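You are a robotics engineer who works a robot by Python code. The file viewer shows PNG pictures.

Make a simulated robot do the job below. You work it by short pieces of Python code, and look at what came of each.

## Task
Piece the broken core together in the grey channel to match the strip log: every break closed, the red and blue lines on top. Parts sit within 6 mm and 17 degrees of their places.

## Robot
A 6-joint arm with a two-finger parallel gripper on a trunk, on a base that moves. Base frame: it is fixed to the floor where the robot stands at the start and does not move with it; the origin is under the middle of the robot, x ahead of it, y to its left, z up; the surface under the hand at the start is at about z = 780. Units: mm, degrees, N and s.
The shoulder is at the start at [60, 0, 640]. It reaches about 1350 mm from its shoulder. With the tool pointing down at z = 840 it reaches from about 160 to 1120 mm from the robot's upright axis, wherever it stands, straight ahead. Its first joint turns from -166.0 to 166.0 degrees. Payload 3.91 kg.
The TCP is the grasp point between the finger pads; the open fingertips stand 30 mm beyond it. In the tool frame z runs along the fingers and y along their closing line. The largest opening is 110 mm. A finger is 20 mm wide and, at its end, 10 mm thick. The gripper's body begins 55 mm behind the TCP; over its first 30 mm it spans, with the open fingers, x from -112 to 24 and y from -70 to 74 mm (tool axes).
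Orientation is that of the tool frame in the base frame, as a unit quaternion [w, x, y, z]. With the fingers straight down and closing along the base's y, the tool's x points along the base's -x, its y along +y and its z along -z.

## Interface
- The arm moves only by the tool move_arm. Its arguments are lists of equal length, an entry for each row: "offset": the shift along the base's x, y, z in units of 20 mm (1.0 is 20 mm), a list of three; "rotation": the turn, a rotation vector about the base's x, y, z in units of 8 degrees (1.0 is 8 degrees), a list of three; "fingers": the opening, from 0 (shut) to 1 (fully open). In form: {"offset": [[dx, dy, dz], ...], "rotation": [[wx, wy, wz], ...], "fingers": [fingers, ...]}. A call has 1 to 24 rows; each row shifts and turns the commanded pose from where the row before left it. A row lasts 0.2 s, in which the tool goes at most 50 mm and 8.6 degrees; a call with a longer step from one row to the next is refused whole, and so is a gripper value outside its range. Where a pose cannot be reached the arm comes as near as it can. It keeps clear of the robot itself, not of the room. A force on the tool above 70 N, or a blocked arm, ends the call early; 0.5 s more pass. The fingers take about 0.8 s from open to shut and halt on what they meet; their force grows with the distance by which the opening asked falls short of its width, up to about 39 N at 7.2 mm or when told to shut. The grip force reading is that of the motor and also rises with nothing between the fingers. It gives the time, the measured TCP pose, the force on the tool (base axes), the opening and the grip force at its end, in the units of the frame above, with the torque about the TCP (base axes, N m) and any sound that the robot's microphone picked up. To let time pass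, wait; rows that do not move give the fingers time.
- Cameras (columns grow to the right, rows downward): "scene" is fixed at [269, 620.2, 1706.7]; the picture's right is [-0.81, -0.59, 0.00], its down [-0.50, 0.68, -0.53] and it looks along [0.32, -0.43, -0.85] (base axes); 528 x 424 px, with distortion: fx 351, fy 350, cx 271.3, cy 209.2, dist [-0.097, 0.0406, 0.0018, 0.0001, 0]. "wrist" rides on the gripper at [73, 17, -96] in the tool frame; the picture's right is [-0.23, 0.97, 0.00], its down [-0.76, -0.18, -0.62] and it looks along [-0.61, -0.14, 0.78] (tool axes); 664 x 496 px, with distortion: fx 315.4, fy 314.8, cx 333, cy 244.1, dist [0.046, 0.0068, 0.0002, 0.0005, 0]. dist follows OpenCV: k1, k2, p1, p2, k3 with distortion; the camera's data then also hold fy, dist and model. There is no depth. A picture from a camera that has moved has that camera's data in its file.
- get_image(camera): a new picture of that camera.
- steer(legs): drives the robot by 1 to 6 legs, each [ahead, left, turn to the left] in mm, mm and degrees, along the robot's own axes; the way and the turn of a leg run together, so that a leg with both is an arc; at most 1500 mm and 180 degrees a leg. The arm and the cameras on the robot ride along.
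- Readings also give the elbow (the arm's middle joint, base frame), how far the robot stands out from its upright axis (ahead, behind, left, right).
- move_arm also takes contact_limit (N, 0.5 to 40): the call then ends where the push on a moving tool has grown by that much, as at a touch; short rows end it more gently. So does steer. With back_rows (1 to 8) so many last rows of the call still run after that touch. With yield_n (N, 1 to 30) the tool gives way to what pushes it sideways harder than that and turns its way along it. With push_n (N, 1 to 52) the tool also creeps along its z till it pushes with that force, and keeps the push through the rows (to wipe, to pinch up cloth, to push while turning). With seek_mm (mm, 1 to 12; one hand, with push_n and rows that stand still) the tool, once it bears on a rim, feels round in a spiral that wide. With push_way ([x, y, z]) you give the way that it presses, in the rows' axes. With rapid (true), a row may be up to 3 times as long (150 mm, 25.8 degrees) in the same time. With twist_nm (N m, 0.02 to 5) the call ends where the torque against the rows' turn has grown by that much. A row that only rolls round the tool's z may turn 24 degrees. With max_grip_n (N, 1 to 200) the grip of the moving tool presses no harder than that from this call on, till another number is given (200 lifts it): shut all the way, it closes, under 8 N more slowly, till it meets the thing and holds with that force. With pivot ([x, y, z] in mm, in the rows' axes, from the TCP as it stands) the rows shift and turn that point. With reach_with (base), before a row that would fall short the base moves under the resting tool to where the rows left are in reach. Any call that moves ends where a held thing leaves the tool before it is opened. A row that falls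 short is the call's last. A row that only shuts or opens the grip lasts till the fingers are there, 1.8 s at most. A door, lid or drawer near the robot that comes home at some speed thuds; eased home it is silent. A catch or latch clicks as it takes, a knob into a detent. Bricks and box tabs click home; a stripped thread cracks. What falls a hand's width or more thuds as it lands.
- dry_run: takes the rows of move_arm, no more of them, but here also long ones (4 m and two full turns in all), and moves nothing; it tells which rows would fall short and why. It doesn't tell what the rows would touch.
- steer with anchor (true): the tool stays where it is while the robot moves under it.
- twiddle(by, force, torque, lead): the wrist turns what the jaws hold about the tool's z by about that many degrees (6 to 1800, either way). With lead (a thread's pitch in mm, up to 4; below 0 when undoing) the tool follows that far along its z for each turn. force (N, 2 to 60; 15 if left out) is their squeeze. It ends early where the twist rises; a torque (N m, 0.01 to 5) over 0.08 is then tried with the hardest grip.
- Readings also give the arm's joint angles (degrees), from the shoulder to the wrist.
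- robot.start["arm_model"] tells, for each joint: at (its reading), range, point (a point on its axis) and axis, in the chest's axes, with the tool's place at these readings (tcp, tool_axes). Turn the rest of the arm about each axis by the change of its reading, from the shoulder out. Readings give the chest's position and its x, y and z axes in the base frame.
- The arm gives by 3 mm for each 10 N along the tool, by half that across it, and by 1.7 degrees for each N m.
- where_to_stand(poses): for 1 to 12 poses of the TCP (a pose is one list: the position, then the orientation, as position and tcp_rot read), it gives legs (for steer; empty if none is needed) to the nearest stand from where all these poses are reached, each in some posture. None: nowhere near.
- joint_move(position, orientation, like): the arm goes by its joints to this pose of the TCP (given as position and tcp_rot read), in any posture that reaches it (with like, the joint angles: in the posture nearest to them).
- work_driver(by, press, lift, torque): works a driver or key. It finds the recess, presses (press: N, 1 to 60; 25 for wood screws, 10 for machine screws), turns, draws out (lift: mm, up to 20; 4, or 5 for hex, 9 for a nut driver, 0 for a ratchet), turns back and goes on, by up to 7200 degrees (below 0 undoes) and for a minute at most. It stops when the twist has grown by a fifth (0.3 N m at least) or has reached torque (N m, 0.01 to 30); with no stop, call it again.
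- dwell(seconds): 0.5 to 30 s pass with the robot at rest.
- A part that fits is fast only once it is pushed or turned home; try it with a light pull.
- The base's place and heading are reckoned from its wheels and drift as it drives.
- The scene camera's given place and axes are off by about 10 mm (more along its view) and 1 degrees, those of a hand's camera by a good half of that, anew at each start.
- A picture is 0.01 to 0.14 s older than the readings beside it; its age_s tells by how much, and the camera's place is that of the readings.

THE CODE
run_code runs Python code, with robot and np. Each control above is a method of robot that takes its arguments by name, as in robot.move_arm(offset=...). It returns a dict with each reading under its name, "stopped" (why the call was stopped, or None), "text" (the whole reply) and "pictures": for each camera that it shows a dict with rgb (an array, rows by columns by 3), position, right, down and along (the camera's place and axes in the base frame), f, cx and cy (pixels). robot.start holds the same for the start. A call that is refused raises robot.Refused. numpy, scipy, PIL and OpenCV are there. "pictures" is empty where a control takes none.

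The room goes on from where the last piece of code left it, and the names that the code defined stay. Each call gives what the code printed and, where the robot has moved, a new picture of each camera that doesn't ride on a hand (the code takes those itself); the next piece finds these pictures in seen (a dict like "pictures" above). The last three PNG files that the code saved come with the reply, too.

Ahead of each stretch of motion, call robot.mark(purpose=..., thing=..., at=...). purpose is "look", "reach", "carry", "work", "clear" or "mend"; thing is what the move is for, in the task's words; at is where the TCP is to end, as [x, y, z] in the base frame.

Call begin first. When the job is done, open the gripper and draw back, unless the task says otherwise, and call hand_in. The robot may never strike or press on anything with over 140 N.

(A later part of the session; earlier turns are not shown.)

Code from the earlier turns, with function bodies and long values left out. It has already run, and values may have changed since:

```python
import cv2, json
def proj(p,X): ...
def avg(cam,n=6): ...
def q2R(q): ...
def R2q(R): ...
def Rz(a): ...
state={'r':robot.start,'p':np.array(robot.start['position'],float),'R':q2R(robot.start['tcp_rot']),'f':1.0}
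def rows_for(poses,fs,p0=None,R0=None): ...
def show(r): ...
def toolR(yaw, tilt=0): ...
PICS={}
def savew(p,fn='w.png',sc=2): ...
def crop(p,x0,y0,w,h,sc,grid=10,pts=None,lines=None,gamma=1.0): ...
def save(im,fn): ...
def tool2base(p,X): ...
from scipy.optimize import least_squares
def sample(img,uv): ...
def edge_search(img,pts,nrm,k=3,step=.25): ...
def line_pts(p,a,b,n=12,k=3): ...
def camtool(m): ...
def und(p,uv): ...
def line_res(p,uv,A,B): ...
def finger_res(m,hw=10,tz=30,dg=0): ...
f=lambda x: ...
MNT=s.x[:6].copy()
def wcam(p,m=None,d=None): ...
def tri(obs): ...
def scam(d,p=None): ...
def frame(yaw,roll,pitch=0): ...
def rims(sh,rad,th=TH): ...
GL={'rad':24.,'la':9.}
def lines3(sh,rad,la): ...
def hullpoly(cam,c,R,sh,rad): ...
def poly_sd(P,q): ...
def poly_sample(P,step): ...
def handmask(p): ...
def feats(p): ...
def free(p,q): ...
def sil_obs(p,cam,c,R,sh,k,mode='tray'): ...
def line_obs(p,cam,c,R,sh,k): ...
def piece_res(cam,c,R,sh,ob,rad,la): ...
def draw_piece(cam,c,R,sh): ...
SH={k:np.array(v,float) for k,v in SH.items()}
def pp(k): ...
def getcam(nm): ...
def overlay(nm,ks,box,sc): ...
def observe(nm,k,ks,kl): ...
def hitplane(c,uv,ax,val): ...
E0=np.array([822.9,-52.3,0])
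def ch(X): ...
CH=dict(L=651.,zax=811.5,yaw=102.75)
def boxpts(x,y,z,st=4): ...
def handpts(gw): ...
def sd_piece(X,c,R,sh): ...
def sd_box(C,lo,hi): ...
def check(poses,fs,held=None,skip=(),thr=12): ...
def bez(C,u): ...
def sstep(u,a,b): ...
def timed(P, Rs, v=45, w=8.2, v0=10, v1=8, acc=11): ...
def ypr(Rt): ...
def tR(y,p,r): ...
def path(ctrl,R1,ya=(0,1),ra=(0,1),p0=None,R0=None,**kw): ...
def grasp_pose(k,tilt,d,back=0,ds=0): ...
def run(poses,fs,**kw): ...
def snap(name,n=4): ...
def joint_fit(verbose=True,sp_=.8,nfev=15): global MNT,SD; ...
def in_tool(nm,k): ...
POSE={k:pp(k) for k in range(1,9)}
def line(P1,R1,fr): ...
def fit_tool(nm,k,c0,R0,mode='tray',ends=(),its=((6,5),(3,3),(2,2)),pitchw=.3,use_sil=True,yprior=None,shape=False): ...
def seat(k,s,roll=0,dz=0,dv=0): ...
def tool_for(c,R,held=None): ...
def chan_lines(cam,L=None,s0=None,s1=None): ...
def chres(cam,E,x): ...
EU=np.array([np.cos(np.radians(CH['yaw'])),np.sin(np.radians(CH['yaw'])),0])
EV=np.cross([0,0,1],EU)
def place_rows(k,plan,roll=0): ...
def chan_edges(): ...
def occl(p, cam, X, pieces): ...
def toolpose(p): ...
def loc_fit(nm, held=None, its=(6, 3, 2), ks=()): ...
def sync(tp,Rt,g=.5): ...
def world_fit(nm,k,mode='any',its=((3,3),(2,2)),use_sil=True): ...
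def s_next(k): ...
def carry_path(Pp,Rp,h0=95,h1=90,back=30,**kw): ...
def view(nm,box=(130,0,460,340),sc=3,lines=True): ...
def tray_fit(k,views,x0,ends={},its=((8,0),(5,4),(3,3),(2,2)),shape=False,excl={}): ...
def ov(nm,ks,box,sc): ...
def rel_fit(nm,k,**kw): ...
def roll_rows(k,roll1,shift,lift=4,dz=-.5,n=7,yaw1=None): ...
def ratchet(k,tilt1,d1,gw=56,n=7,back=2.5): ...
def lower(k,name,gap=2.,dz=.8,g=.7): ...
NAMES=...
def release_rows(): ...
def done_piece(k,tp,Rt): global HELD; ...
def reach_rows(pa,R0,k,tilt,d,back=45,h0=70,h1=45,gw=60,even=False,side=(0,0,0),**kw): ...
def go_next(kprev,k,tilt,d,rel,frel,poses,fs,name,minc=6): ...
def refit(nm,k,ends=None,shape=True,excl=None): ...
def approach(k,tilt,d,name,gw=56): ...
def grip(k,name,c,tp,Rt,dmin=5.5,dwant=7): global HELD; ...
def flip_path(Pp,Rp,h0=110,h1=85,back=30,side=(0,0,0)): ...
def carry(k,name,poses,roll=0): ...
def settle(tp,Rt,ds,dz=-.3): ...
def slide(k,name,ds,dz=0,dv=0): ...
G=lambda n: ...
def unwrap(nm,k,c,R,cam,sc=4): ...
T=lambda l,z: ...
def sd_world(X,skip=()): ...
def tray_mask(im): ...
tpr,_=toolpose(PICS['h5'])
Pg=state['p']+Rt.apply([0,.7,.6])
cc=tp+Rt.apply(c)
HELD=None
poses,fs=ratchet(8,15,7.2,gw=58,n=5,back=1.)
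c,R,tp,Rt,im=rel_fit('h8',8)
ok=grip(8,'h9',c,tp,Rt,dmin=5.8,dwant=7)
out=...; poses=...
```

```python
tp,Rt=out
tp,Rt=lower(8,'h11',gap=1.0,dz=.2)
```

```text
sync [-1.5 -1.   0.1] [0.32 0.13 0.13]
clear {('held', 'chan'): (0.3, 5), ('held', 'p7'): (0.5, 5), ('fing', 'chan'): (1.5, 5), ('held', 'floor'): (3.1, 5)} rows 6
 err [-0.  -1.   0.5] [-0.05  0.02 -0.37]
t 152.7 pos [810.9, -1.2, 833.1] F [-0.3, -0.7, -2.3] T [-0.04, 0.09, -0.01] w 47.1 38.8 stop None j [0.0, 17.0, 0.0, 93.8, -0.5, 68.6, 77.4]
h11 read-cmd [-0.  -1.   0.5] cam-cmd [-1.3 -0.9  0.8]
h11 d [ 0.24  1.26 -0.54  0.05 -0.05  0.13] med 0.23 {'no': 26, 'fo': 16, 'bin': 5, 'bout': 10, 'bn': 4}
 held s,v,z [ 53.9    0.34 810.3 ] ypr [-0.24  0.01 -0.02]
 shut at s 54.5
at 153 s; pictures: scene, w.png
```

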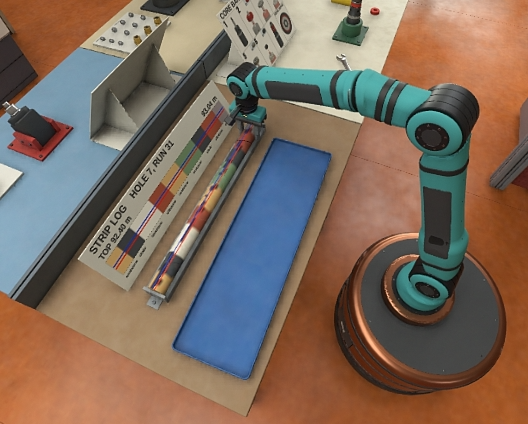

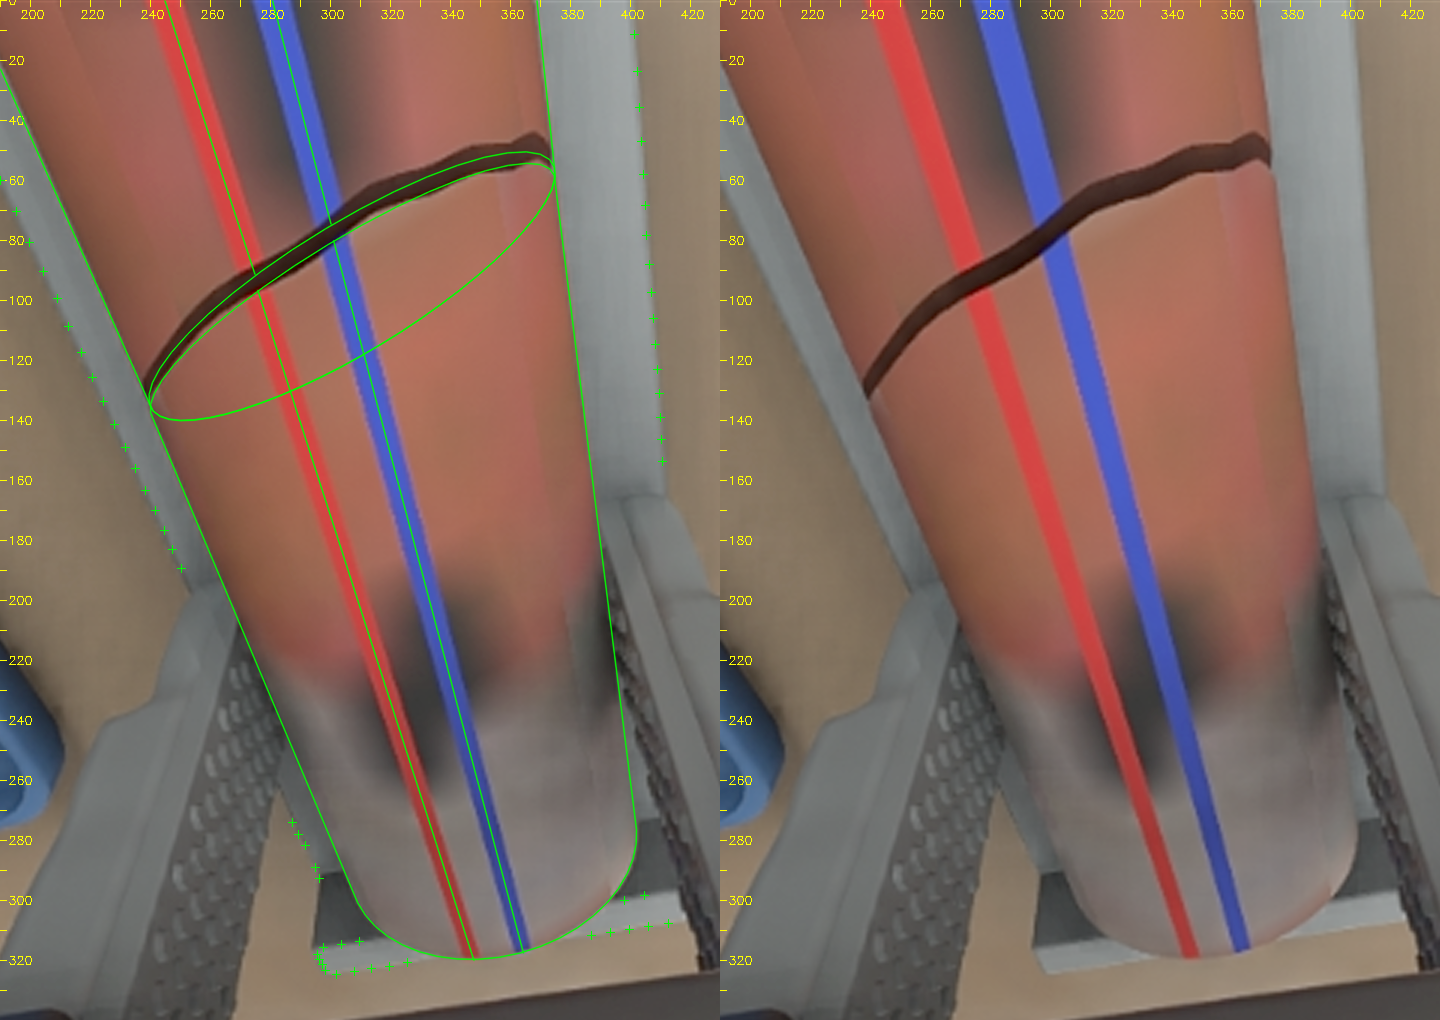

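```python
keep=(tp.copy(),Rt)
def board_img(nm,s0=665,s1=-15,t0=-22,t1=26,sc=2,v0=-99.1,z0=823.6,lean=22):
    p=PICS[nm]; feats(p); cam=wcam(p,d=None if nm=='c1' else p.get('d')); S,T_=np.meshgrid(np.arange(s0,s1,-1/sc),np.arange(t1,t0,-1/sc))
    X=E0+S[...,None]*EU+(v0-T_*np.sin(np.radians(lean)))[...,None]*EV+np.array([0,0,1.])*(z0+T_*np.cos(np.radians(lean)))[...,None]
    uv=proj(cam,X).astype(np.float32); dep=(X-cam['position'])@cam['along']
    im=cv2.remap(p['rgb'],uv[...,0],uv[...,1],cv2.INTER_LINEAR); m=cv2.remap(p['mask'],uv[...,0],uv[...,1],cv2.INTER_NEAREST); im[(dep<20)|(m>0)]=0
    im=(255*(im/255.)**.7).astype(np.uint8)
    for s in range(0,660,20): cv2.line(im,(int((s0-s)*sc),0),(int((s0-s)*sc),6),(255,255,0),1)
    for s in range(0,660,100): cv2.putText(im,str(s),(int((s0-s)*sc)-10,18),0,.4,(255,255,0),1)
    cv2.putText(im,nm,(2,90),0,.5,(0,255,0),1); cv2.line(im,(0,t1*sc),(40,t1*sc),(0,255,0),1); return im
names=['a6','b0','b12','c1r','c6','d1r','d4','e1r','e4','f1r','f4','g1r','g4','h1r','h10','a1']
save(np.vstack([board_img(n) for n in names]),'w.png')
```

```text
at 153 s; pictures: w.png
```

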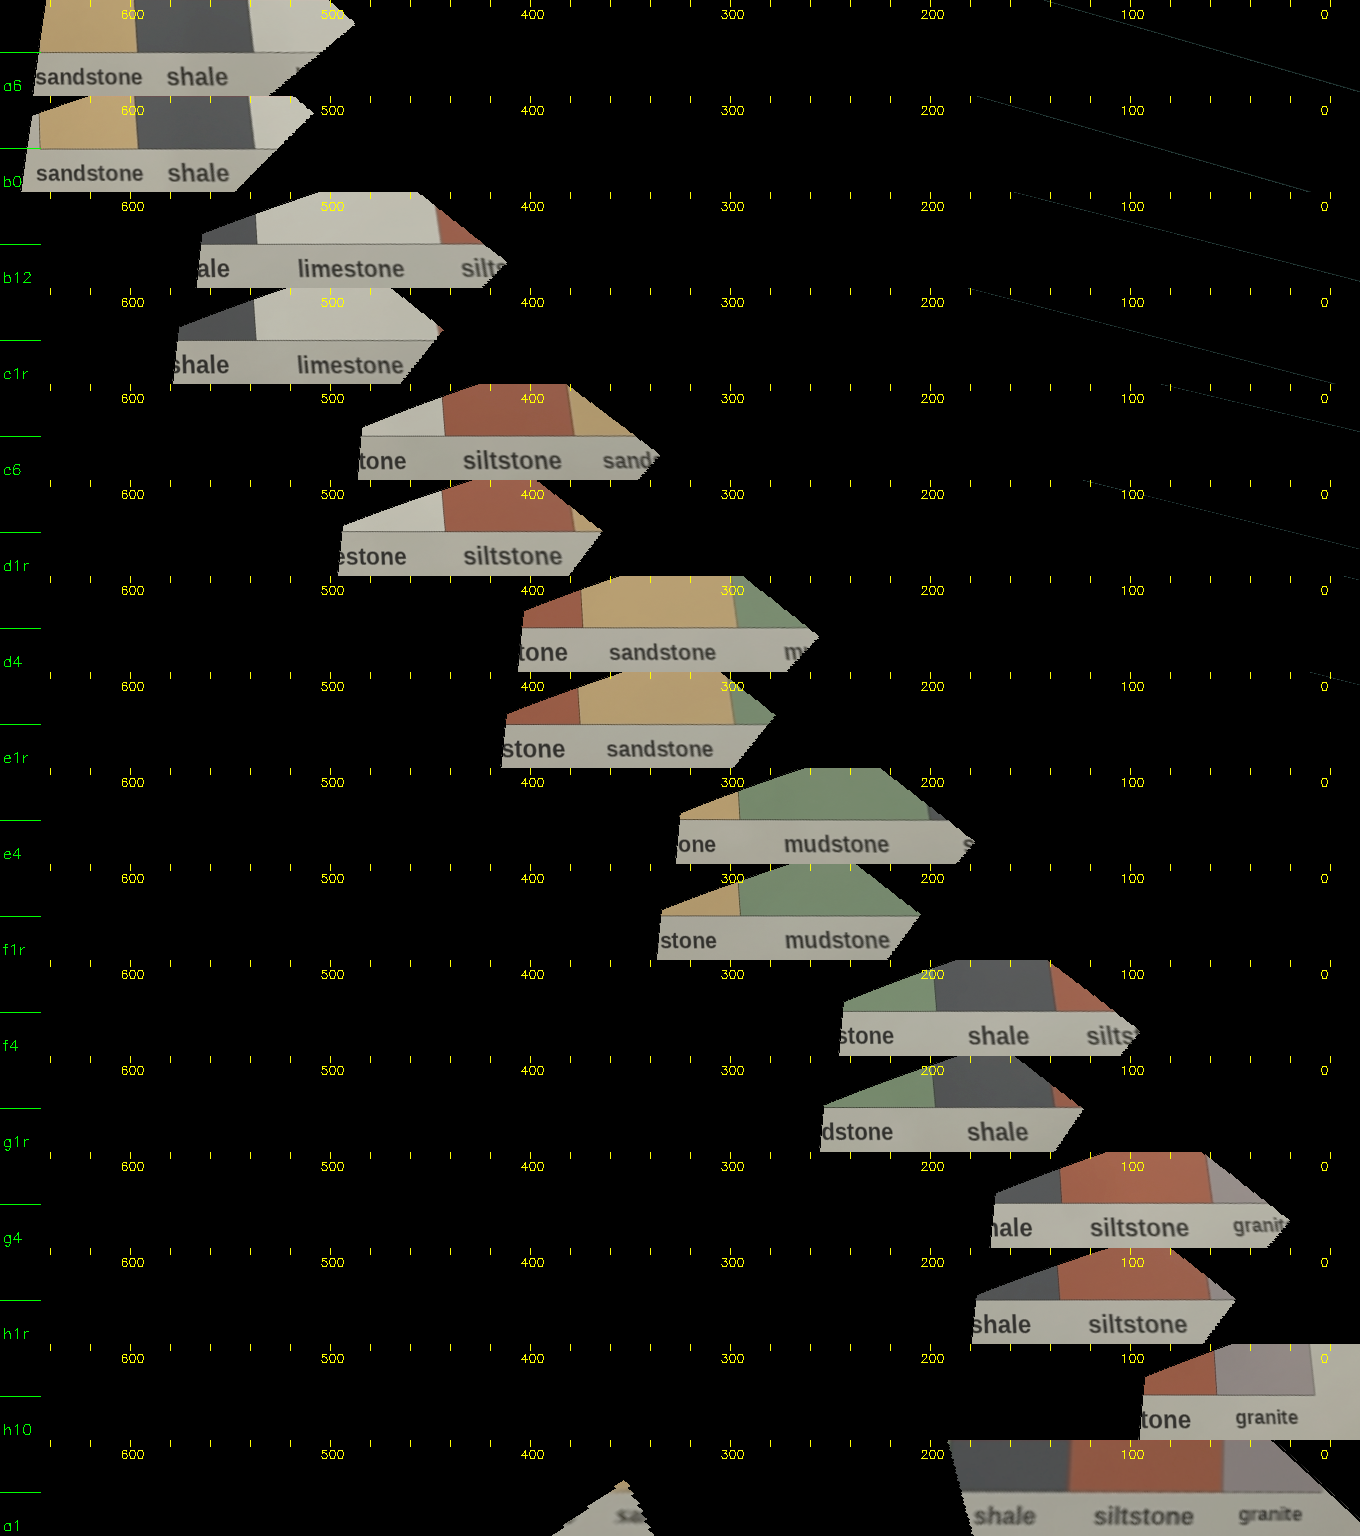

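```python
LOGB=[644.4,594.2,534.4,440.2,372.8,293.0,195.2,132.8,54.7,4.0]
cen={1:608.9,2:532.3,3:452.2,4:370.1,5:290.5,6:209.7,7:133.7,8:55.6}; ims=[]
for k,nm in((1,'b0'),(2,'c1r'),(3,'d1r'),(4,'e1r'),(5,'f1r'),(6,'g1r'),(7,'h1r'),(8,'h10')):
    if k==8: c,R=HELD[1],HELD[2]
    else:
        p=PICS[nm]; t_,R_=toolpose(p); c0,R0=seat(k,607.1 if k==1 else cen[k]); c,R,_=fit_tool(nm,k,R_.inv().apply(c0-t_),R_.inv()*R0,mode='any',its=((3,3),(2,2)))
    im=unwrap(nm,k,c,R,camtool(MNT))[::1]
    for e in range(-50,51,10): cv2.line(im,((60-e)*8,0),((60-e)*8,8),(255,255,0),1); cv2.putText(im,'%.0f'%(cen[k]+e),((60-e)*8-12,20),0,.4,(255,255,0),1)
    x=int((60-(LOGB[k]-cen[k]))*8); cv2.line(im,(x,25),(x,195),(0,255,0),1); ims.append(im)
save(np.vstack(ims),'w.png')
tp,Rt=keep
print({k:round(2*SH[k][0],1) for k in SH},sum(2*SH[k][0] for k in SH))
```

```text
in tool [-2.44  0.53 45.59] ypr [-0.25  0.3   9.87] n 114 [14, 14] med 0.13
in tool [-0.72 -0.84 42.04] ypr [-0.45 -0.19  2.84] n 95 [14, 14] med 0.18
in tool [ 0.75 -1.78 38.12] ypr [ 0.67 -0.4   0.29] n 149 [14, 14] med 0.12
in tool [ 0.6   1.23 41.84] ypr [-0.26 -0.3   3.23] n 142 [14, 14] med 0.15
in tool [-1.33 -0.77 39.99] ypr [ 0.14  0.29 -0.02] n 137 [14, 14] med 0.14
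in tool [-0.24  0.33 41.33] ypr [-0.03  0.19 -1.47] n 111 [14, 14] med 0.11
in tool [-0.46 -0.39 38.8 ] ypr [0.02 0.43 0.56] n 123 [14, 14] med 0.11
{1: np.float64(79.2), 2: np.float64(69.8), 3: np.float64(90.8), 4: np.float64(74.2), 5: np.float64(84.5), 6: np.float64(77.0), 7: np.float64(74.7), 8: np.float64(83.7)} 633.9351196230856
at 153 s; pictures: w.png
```

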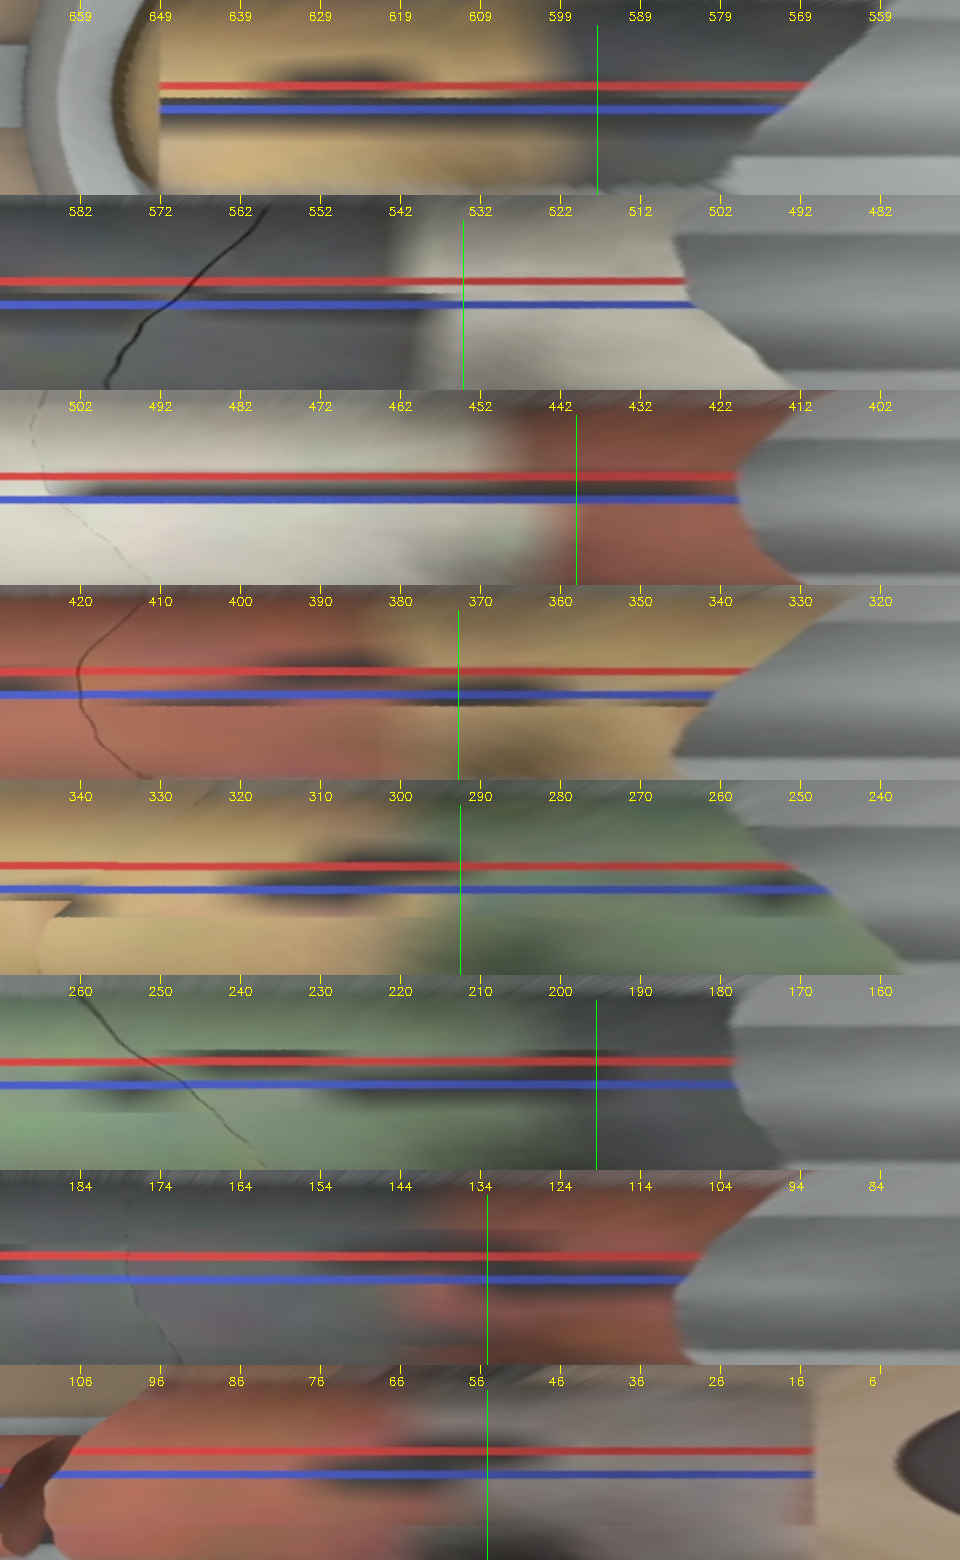

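```python
NAMES[1]='first core piece (sandstone/shale)'
sync(tp,Rt,.6); done_piece(8,tp,Rt); POSE[1]=seat(1,608.7)
rel,frel=release_rows()
poses,fs=reach_rows(*rel[-1],1,0,6.8,back=40,h0=65,h1=45,v0=18,v1=8,v=46,acc=11)
print(len(poses),robot.dry_run(**rows_for(poses[:24],fs[:24],*rel[-1]))['text'])
if len(poses)<=24 and go_next(8,1,0,6.8,rel,frel,poses,fs,'i1'):
    loc_fit('i1r'); c,R,im=world_fit('i1r',8)
    tp,Rt=loc_fit('i1'); c1w,R1w,im=world_fit('i1',1); save(im,'w.png'); save(view('i1r',(190,0,240,340),lines=False),'w2.png')
    print('top gap',CH['L']-ch(c1w)[0,0]-SH[1][0])
```

```text
sync [-0.4  0.3  0.1] [-0.   -0.02 -0.24]
15 every row is in reach
clear {('fing', 'p8'): (8.7, 0), ('fing', 'p7'): (18.6, 1)} rows 15
 err [-0.2  1.1 -1. ] [-0.07  0.2  -0.22]
t 154.3 pos [810.4, 1.2, 849.7] F [0.0, -0.9, -0.1] T [0.02, -0.01, 0.03] w 55.6 0.1 stop None j [-0.2, 16.6, 0.0, 92.6, -0.5, 70.3, 77.5]
i1r read-cmd [-0.2  1.1 -1. ] cam-cmd [-0.4  0.4 -0.2]
 err [-2.7 -0.2 -1.2] [-0.14 -0.18 -0.17]
t 158.4 pos [683.4, 540.6, 872.0] F [0.4, 0.3, 0.2] T [0.01, 0.0, 0.01] w 59.7 0.1 stop None j [-41.0, 23.5, 0.0, 80.0, -0.3, 76.2, 118.2]
i1 read-cmd [-2.7 -0.2 -1.2] cam-cmd [-2.   0.6 -1.1]
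i1r d [-0.11  0.65 -0.61  0.06 -0.03  0.11] med 0.25 {'no': 34, 'fo': 18, 'bin': 8, 'bout': 19, 'bn': 4}
in tool [-1.34  0.04 39.54] ypr [-0.2  -0.71  0.21] n 142 [14, 14] med 0.15
 piece 8 s,v,z [ 53.62   0.16 809.97] ypr [-0.26 -0.26  0.06]
i1 d [ 0.72 -0.02  0.3  -0.11 -0.01  0.13] med 0.17 {'no': 61, 'fo': 45, 'tin': 21, 'tout': 21, 'tn': 4, 'tf': 4}
in tool [-1.49  1.37 62.64] ypr [ 0.11 -0.28 -0.22] n 106 [14, 14] med 0.17
 piece 1 s,v,z [607.42   0.06 809.72] ypr [ 0.07  0.   -0.35]
top gap 2.2868496334632695
at 158 s; pictures: scene, w.png, w2.png
```

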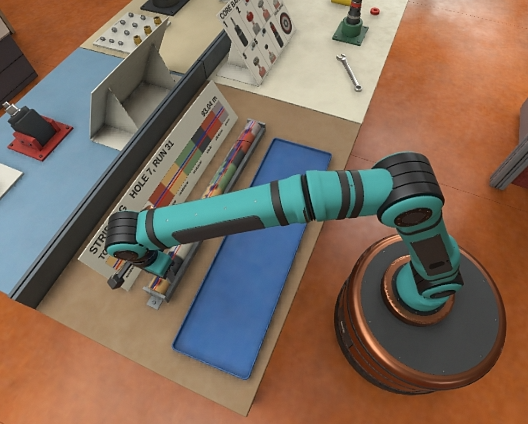

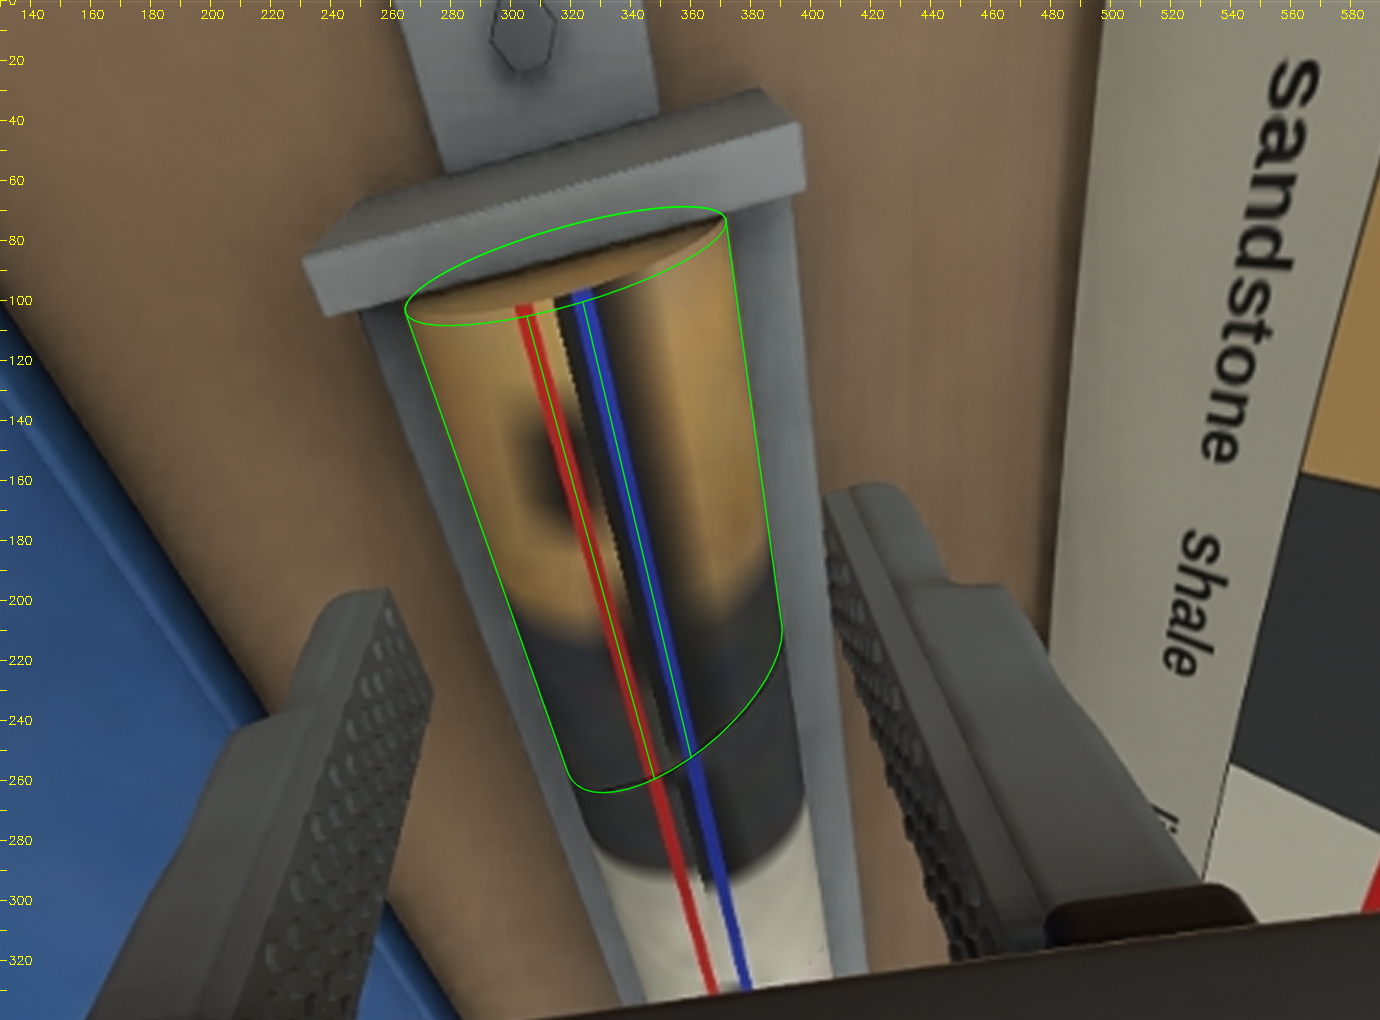

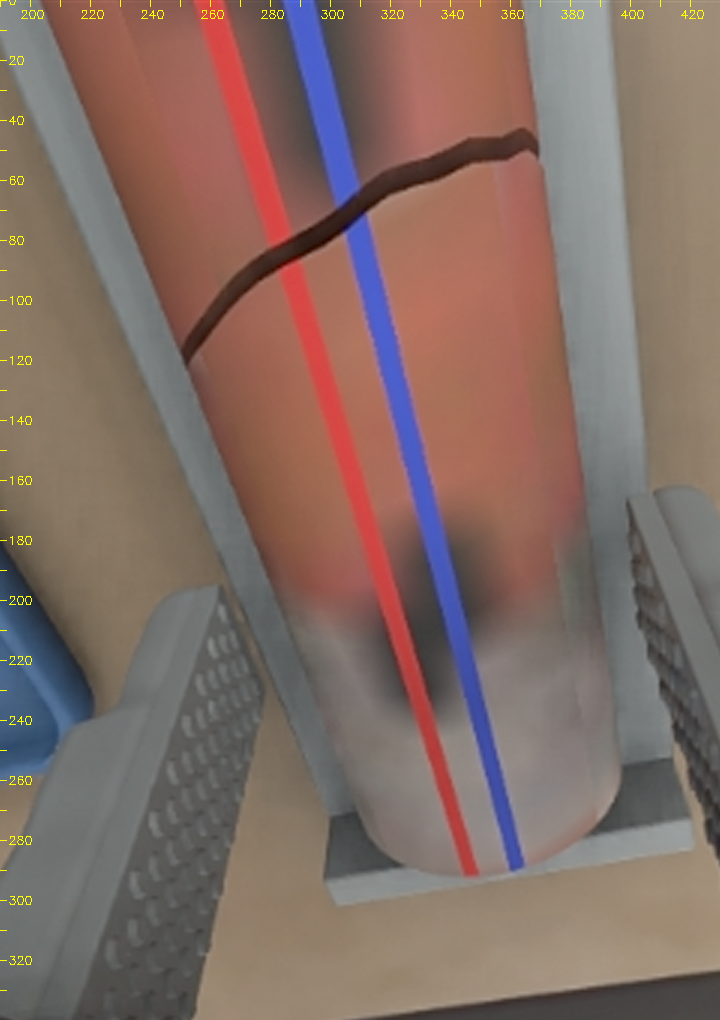

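```python
print(state)
print(tp, Rt)
print(CH)
for k in POSE: print(k, ch(POSE[k][0]) if isinstance(POSE[k],(tuple,list)) else POSE[k])
```

```text
{'r': {'stopped': None, 'text': "clock: 158.4\nposition: [683.4, 540.6, 872.0]\ntcp_rot: [0.002, 0.624, 0.782, 0.0]\nwrist_force: [0.4, 0.3, 0.2]\nwrist_torque: [0.01, 0.0, 0.01]\ngrip_width: 59.7\ngripper_force: 0.1\njoint angles: [-41.0, 23.5, 0.0, 80.0, -0.3, 76.2, 118.2]\nelbow: [271.4, 182.9, 1165.7]\njoints allow a turn about the tool's z of: [50.0, -290.0]\nrobot x, y, heading: [1.8, -1.2, -0.1]\nstands out: [793.0, 305.0, 643.0, 305.0]\nchest position: [62.5, 2.4, 638.8]\nchest axes: [[1.0, 0.0, -0.004], [-0.0001, 1.0, -0.0026], [0.004, 0.0026, 1.0]]", 'clock': 158.4, 'position': [683.4, 540.6, 872.0], 'tcp_rot': [0.002, 0.624, 0.782, 0.0], 'wrist_force': [0.4, 0.3, 0.2], 'wrist_torque': [0.01, 0.0, 0.01], 'grip_width': 59.7, 'gripper_force': 0.1, 'joint angles': [-41.0, 23.5, 0.0, 80.0, -0.3, 76.2, 118.2], 'elbow': [271.4, 182.9, 1165.7], "joints allow a turn about the tool's z of": [50.0, -290.0], 'robot x, y, heading': [1.8, -1.2, -0.1], 'stands out': [793.0, 305.0, 643.0, 305.0], 'chest position': [62.5, 2.4, 638.8], 'chest axes': [[1.0, 0.0, -0.004], [-0.0001, 1.0, -0.0026], [0.004, 0.0026, 1.0]], 'pictures': {}}, 'p': array([686.07581062, 540.82294779, 873.2       ]), 'R': Rotation.from_matrix(array([[-0.22478099,  0.97440931,  0.        ],
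                            [ 0.97440931,  0.22478099,  0.        ],
                            [ 0.        ,  0.        , -1.        ]])), 'f': np.float64(0.5454545454545454)}
[684.42988192 540.98204641 872.34518738] Rotation.from_matrix(array([[-0.22409507,  0.9745619 ,  0.00323949],
                            [ 0.97455462,  0.22410787, -0.00435439],
                            [-0.00496962,  0.00218126, -0.99998527]]))
{'L': 649.3, 'zax': 810.0, 'yaw': 102.99, 'hw': 33.85, 'hi': 22.75, 'zr': 800.9, 'zp': 817.1, 'th': 7.67}
1 [[608.7  -0.  810. ]]
2 [[532.3  -0.  810. ]]
3 [[452.2  -0.  810. ]]
4 [[370.1   0.  810. ]]
5 [[290.5  -0.  810. ]]
6 [[209.7  -0.  810. ]]
7 [[133.7  -0.  810. ]]
8 [[ 53.89752582  -0.         810.        ]]
at 158 s; pictures: none, as the robot has not moved
```

```python
savew(PICS['i1'],'w.png')
PICS['s20']=avg('scene',4)
from PIL import Image
im=Image.fromarray(np.clip(PICS['s20']['rgb'],0,255).astype(np.uint8)).resize((1056,848),Image.LANCZOS); im.save('s.png')
```

```text
at 158 s; pictures: w.png, s.png
```

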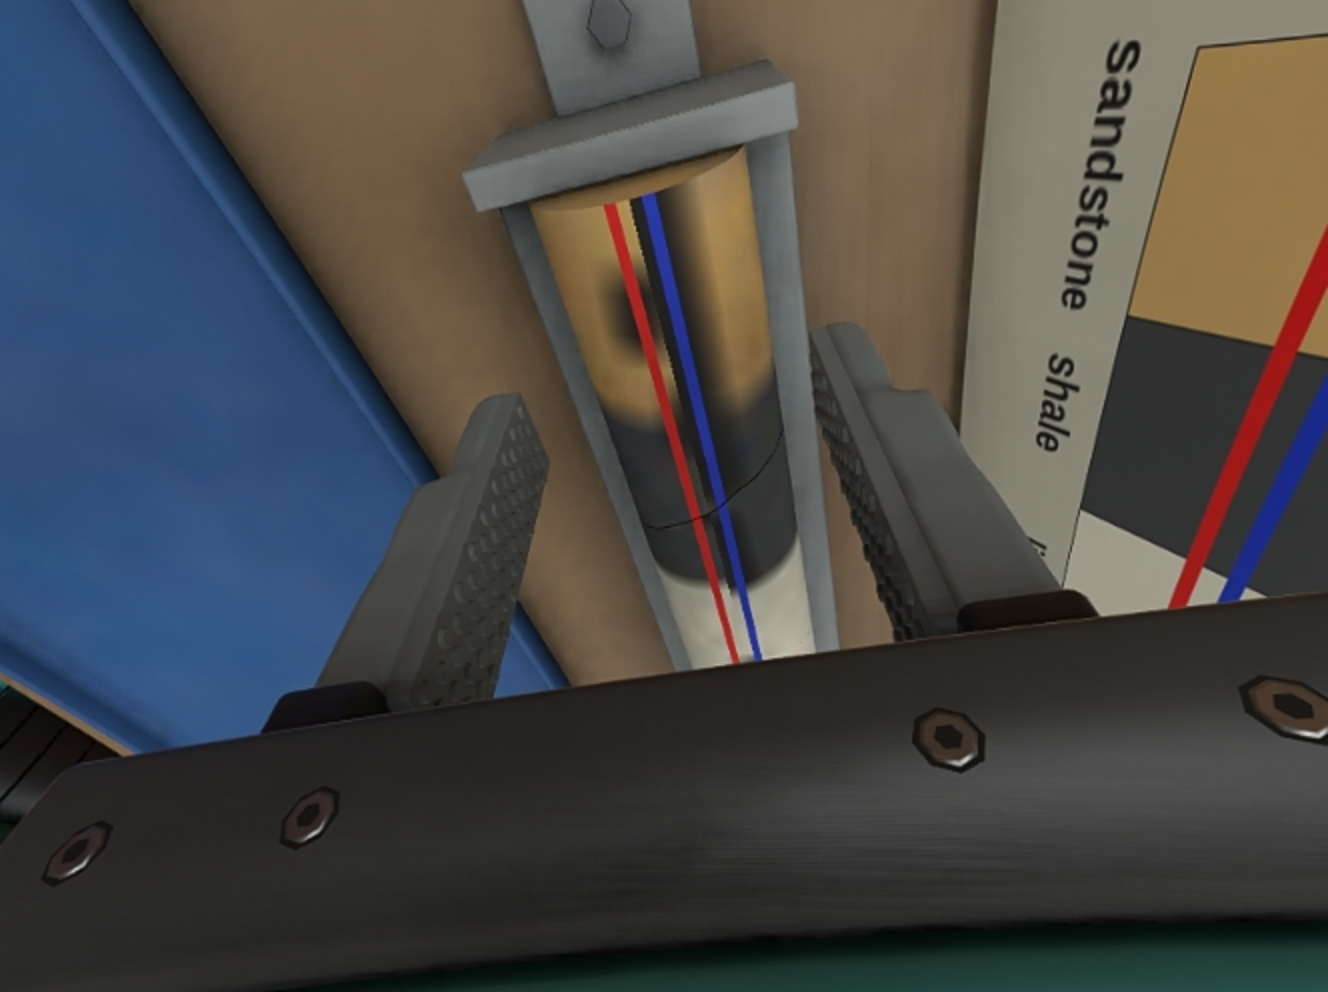

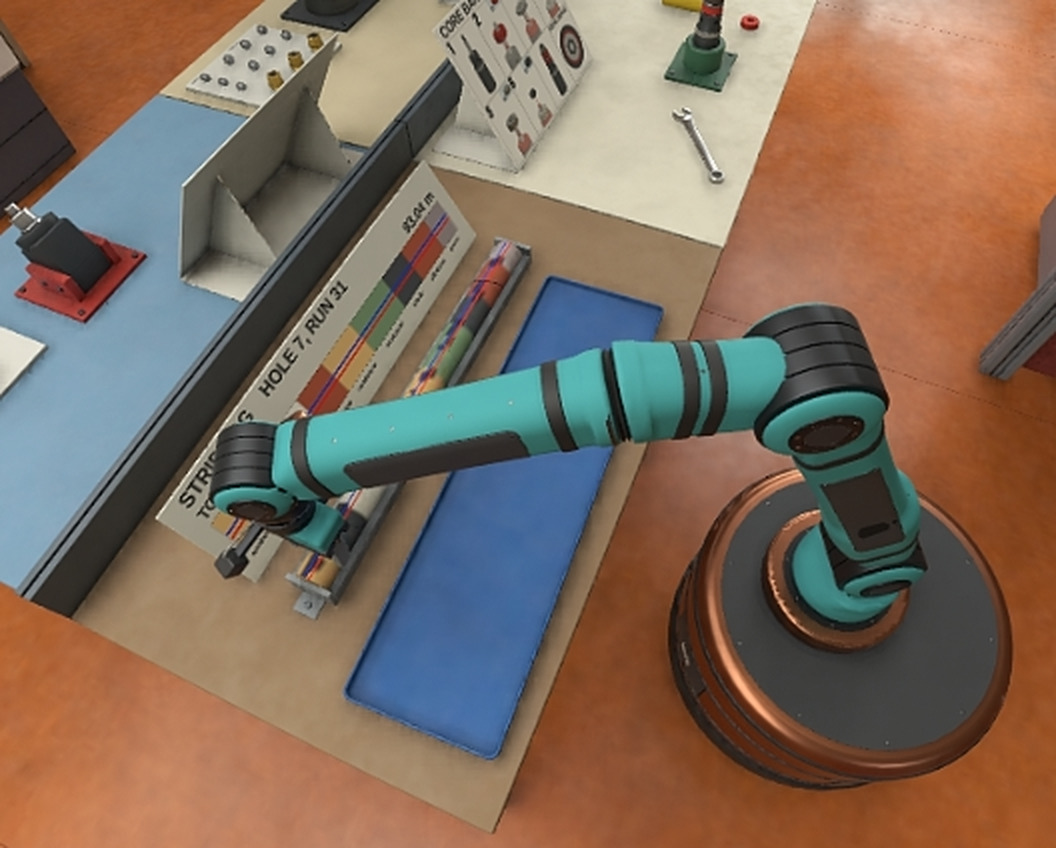

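```python
sync(tp,Rt,.7)
Pg,Rg=grasp_pose(1,0,6.8)
poses=line(Pg,Rg,[.22,.5,.75,.92,1]); fs=[59/110,58/110,57/110,56/110,56/110]
check(poses,fs)
robot.mark(purpose='reach',thing='top piece of the core',at=[float(x) for x in Pg])
r=run(poses,fs,contact_limit=8)
snap('i2'); tp,Rt=loc_fit('i2')
print('tool s,v,z',ch(tp),'target',ch(Pg), (Rt*Rg.inv()).as_rotvec(degrees=True))
save(view('i2',(130,0,400,340),3),'w.png')
```

```text
sync [-1.6  0.2 -0.9] [-0.25 -0.19 -0.04]
clear {('fing', 'p1'): (4.1, 3), ('fing', 'chan'): (2.3, 4)} rows 5
 err [ 0.6 -0.9  0.1] [-0.11  0.23 -0.17]
t 160.6 pos [686.7, 539.9, 833.3] F [0.1, 0.0, 0.1] T [0.01, 0.01, 0.02] w 56.3 0.1 stop None j [-40.8, 24.4, 0.0, 82.8, 0.0, 72.7, 117.9]
i2 read-cmd [ 0.6 -0.9  0.1] cam-cmd [-0.9 -0.5  1.2]
i2 d [ 0.63 -0.61 -0.25 -0.29 -0.07  0.11] med 0.27 {'no': 32, 'fo': 21, 'tin': 21, 'tout': 21, 'tn': 4, 'tf': 4}
tool s,v,z [[607.32776663  -0.16940466 833.62592892]] target [[608.7  -0.  833.2]] [-0.3990761   0.15875452 -0.06092137]
at 161 s; pictures: scene, w.png
```

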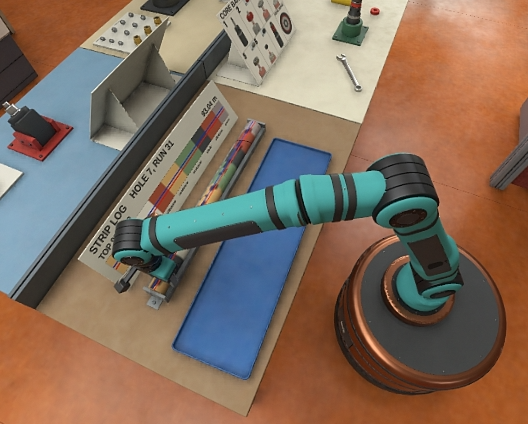

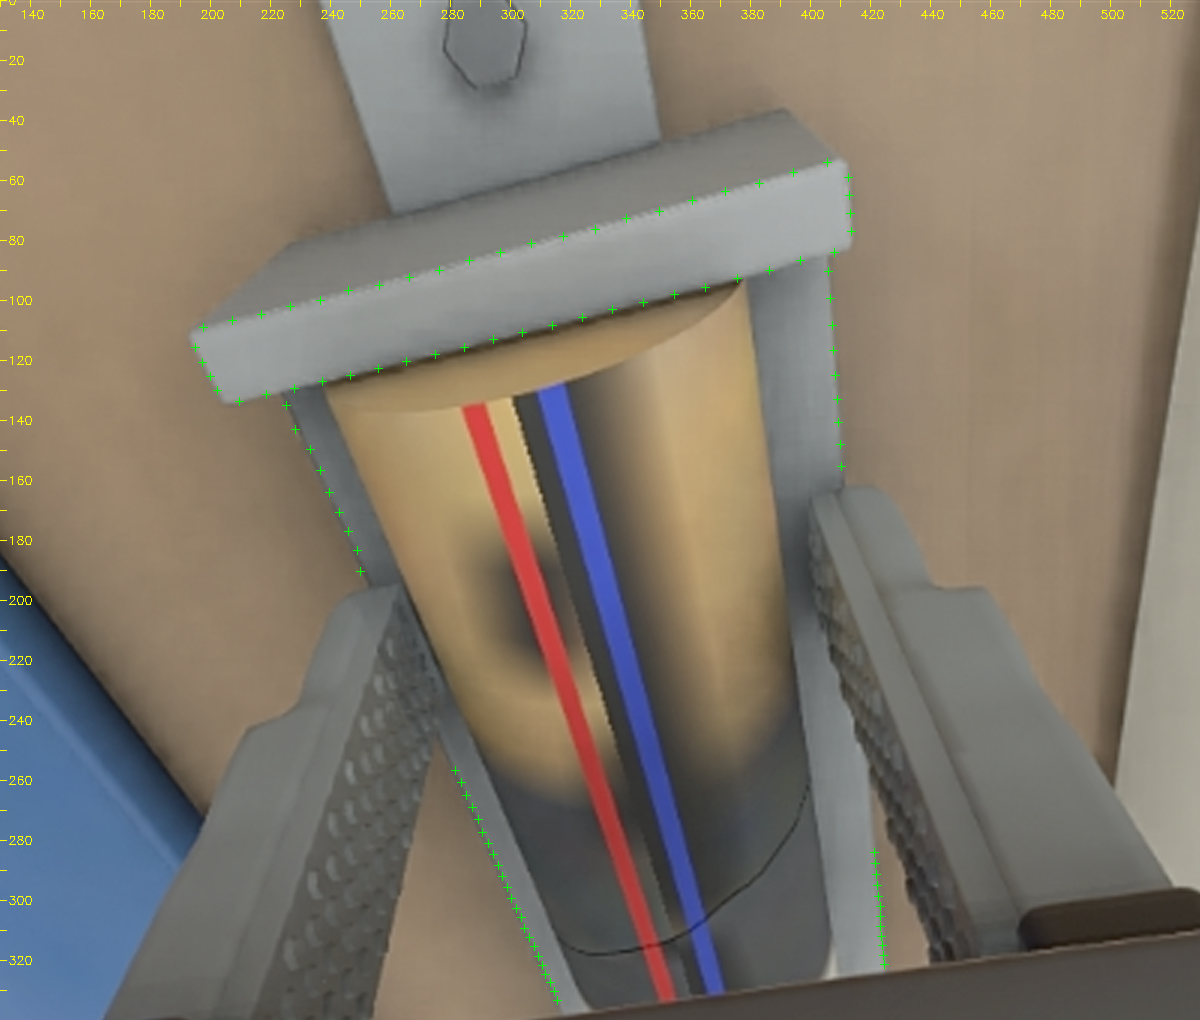

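```python
def topgap(nm,uvs):
    cam=wcam(PICS[nm],d=PICS[nm].get('d')); out=[]
    for uv in uvs:
        X0=np.array([*POSE[1][0][:2],833.4])
        s=least_squares(lambda x:proj(cam,np.array([[x[0],x[1],833.4]]))[0]-uv,X0[:2]); c=ch([s.x[0],s.x[1],833.4])[0]; out.append((round(CH['L']-c[0],2),round(c[1],2)))
    return out
print(topgap('i2',[(288,134.5),(314,128.5)]))
p0,R0=state['p'].copy(),state['R']
r=run([(p0,R0)],[0])
snap('i3')
c,R=POSE[1]; HELD=(1,Rt.inv().apply(c-tp),Rt.inv()*R)
tp,Rt=loc_fit('i3',HELD)
print('tool s,v,z',ch(tp))
save(view('i3',(190,20,240,330),3,lines=False),'w.png')
```

```text
[(np.float64(0.7), np.float64(3.68)), (np.float64(0.75), np.float64(-3.79))]
 err [ 0.3 -0.9 -0.4] [-0.04  0.32 -0.17]
t 161.8 pos [686.4, 539.9, 832.8] F [0.5, -0.3, -0.3] T [0.03, -0.02, 0.01] w 46.9 38.9 stop None j [-40.8, 24.3, 0.0, 82.9, 0.0, 72.6, 117.9]
i3 read-cmd [ 0.3 -0.9 -0.4] cam-cmd [-1.4 -0.4  0.7]
i3 d [ 0.69 -0.67 -0.64 -0.09 -0.02 -0.01] med 0.29 {'no': 28, 'fo': 9, 'tin': 21, 'tout': 21, 'tn': 4, 'tf': 4}
 held s,v,z [608.84   0.34 809.06] ypr [-0.11 -0.29  0.08]
tool s,v,z [[607.34456793   0.14677828 832.68100397]]
at 162 s; pictures: scene, w.png
```

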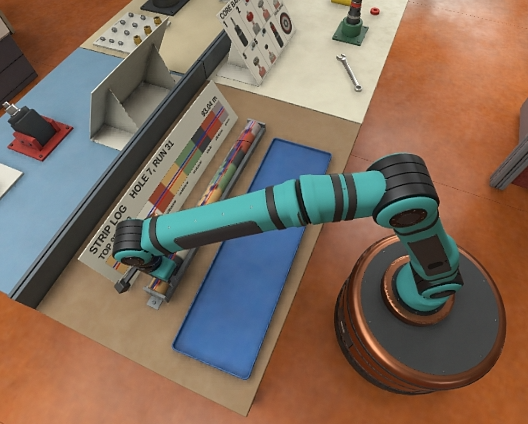

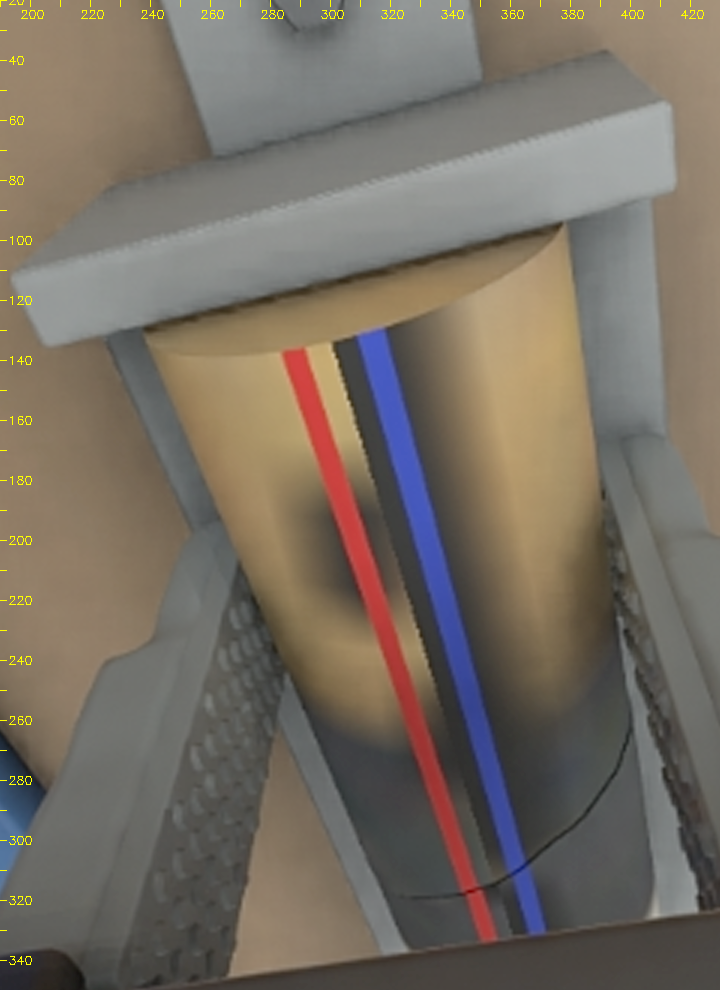

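```python
p0,R0=state['p'].copy(),state['R']
D=8.6
robot.mark(purpose='work',thing='push the core along the channel to close the last break',at=[float(x) for x in p0-EU*6.7])
poses=[(p0-EU*D*a,R0) for a in (.12,.3,.5,.7,.87,1,1,1)]
r=run(poses,0,contact_limit=38)
snap('i4'); tp,Rt=loc_fit('i4',HELD)
print('tool s,v,z',ch(tp),'F along',np.array(r['wrist_force'])@EU)
save(view('i4',(190,0,240,340),3,lines=False),'w.png')
print(r['text'])
```

```text
err [-0.9  2.3  0.7] [ 0.03  0.41 -0.33]
t 163.6 pos [687.1, 534.7, 833.9] F [-5.1, 10.6, 1.1] T [-0.03, 0.05, -0.1] w 46.9 39.1 stop None j [-40.3, 24.1, 0.0, 83.3, 0.3, 72.6, 117.5]
i4 read-cmd [-0.9  2.3  0.7] cam-cmd [-1.4  1.7  0.9]
i4 d [ 0.79  0.75  1.67 -4.33 -0.12 -0.22] med 0.37 {'no': 14, 'fo': 10, 'tin': 21, 'tout': 21, 'tn': 4, 'tf': 4}
 held s,v,z [602.64   0.31 811.99] ypr [-0.46  3.77  0.98]
tool s,v,z [[602.82101323  -0.26132896 835.65036972]] F along 11.475121755317328
clock: 163.6
position: [687.1, 534.7, 833.9]
tcp_rot: [-0.003, 0.625, 0.781, -0.002]
wrist_force: [-5.1, 10.6, 1.1]
mean force: [-4.21, 10.41, 1.38]
wrist_torque: [-0.03, 0.05, -0.1]
grip_width: 46.9
gripper_force: 39.1
joint angles: [-40.3, 24.1, 0.0, 83.3, 0.3, 72.6, 117.5]
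elbow: [278.4, 182.7, 1162.1]
joints allow a turn about the tool's z of: [50.0, -290.0]
robot x, y, heading: [1.8, -1.2, -0.1]
stands out: [797.0, 305.0, 636.0, 305.0]
chest position: [62.3, 2.8, 638.9]
chest axes: [[1.0, 0.0001, -0.0037], [-0.0001, 1.0, -0.0033], [0.0037, 0.0033, 1.0]]
at 164 s; pictures: scene, w.png
```

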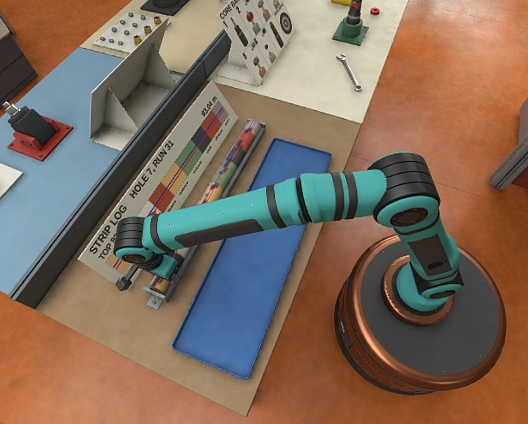

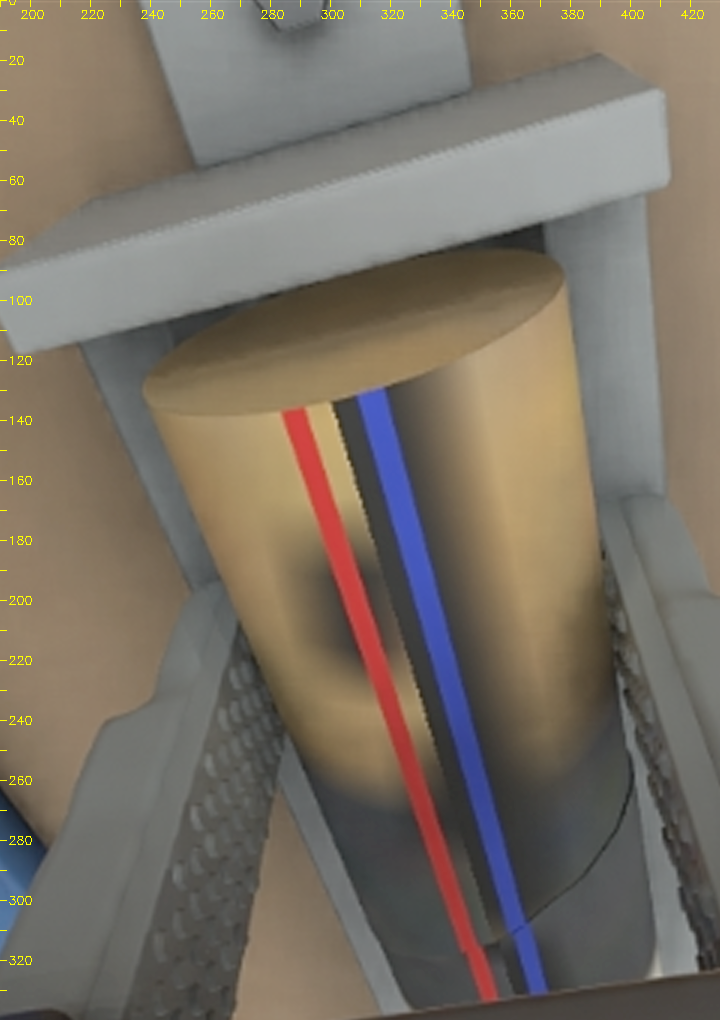

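```python
PICS['i4']['d']=PICS['i3']['d'].copy()
tp,Rt=loc_fit('i4',HELD,its=(4,3,2))
print('tool s,v,z',ch(tp))
print(topgap('i4',[(288,136.5),(314,130.3)]))
save(view('i4',(170,0,280,340),3),'w.png')
PICS['s21']=avg('scene',8)
a=crop(PICS['s20'],225,108,60,70,10,grid=0); b=crop(PICS['s21'],225,108,60,70,10,grid=0)
save(np.hstack([a,b]),'s.png')
```

```text
i4 d [ 0.79 -0.37 -1.2  -0.09  0.01  0.05] med 0.24 {'no': 30, 'fo': 11, 'tin': 21, 'tout': 21, 'tn': 4, 'tf': 4}
 held s,v,z [603.27   0.23 809.16] ypr [-0.22 -0.4   0.18]
tool s,v,z [[601.73277016  -0.00947902 832.77859515]]
[(np.float64(6.63), np.float64(3.73)), (np.float64(6.64), np.float64(-3.74))]
at 164 s; pictures: w.png, s.png
```

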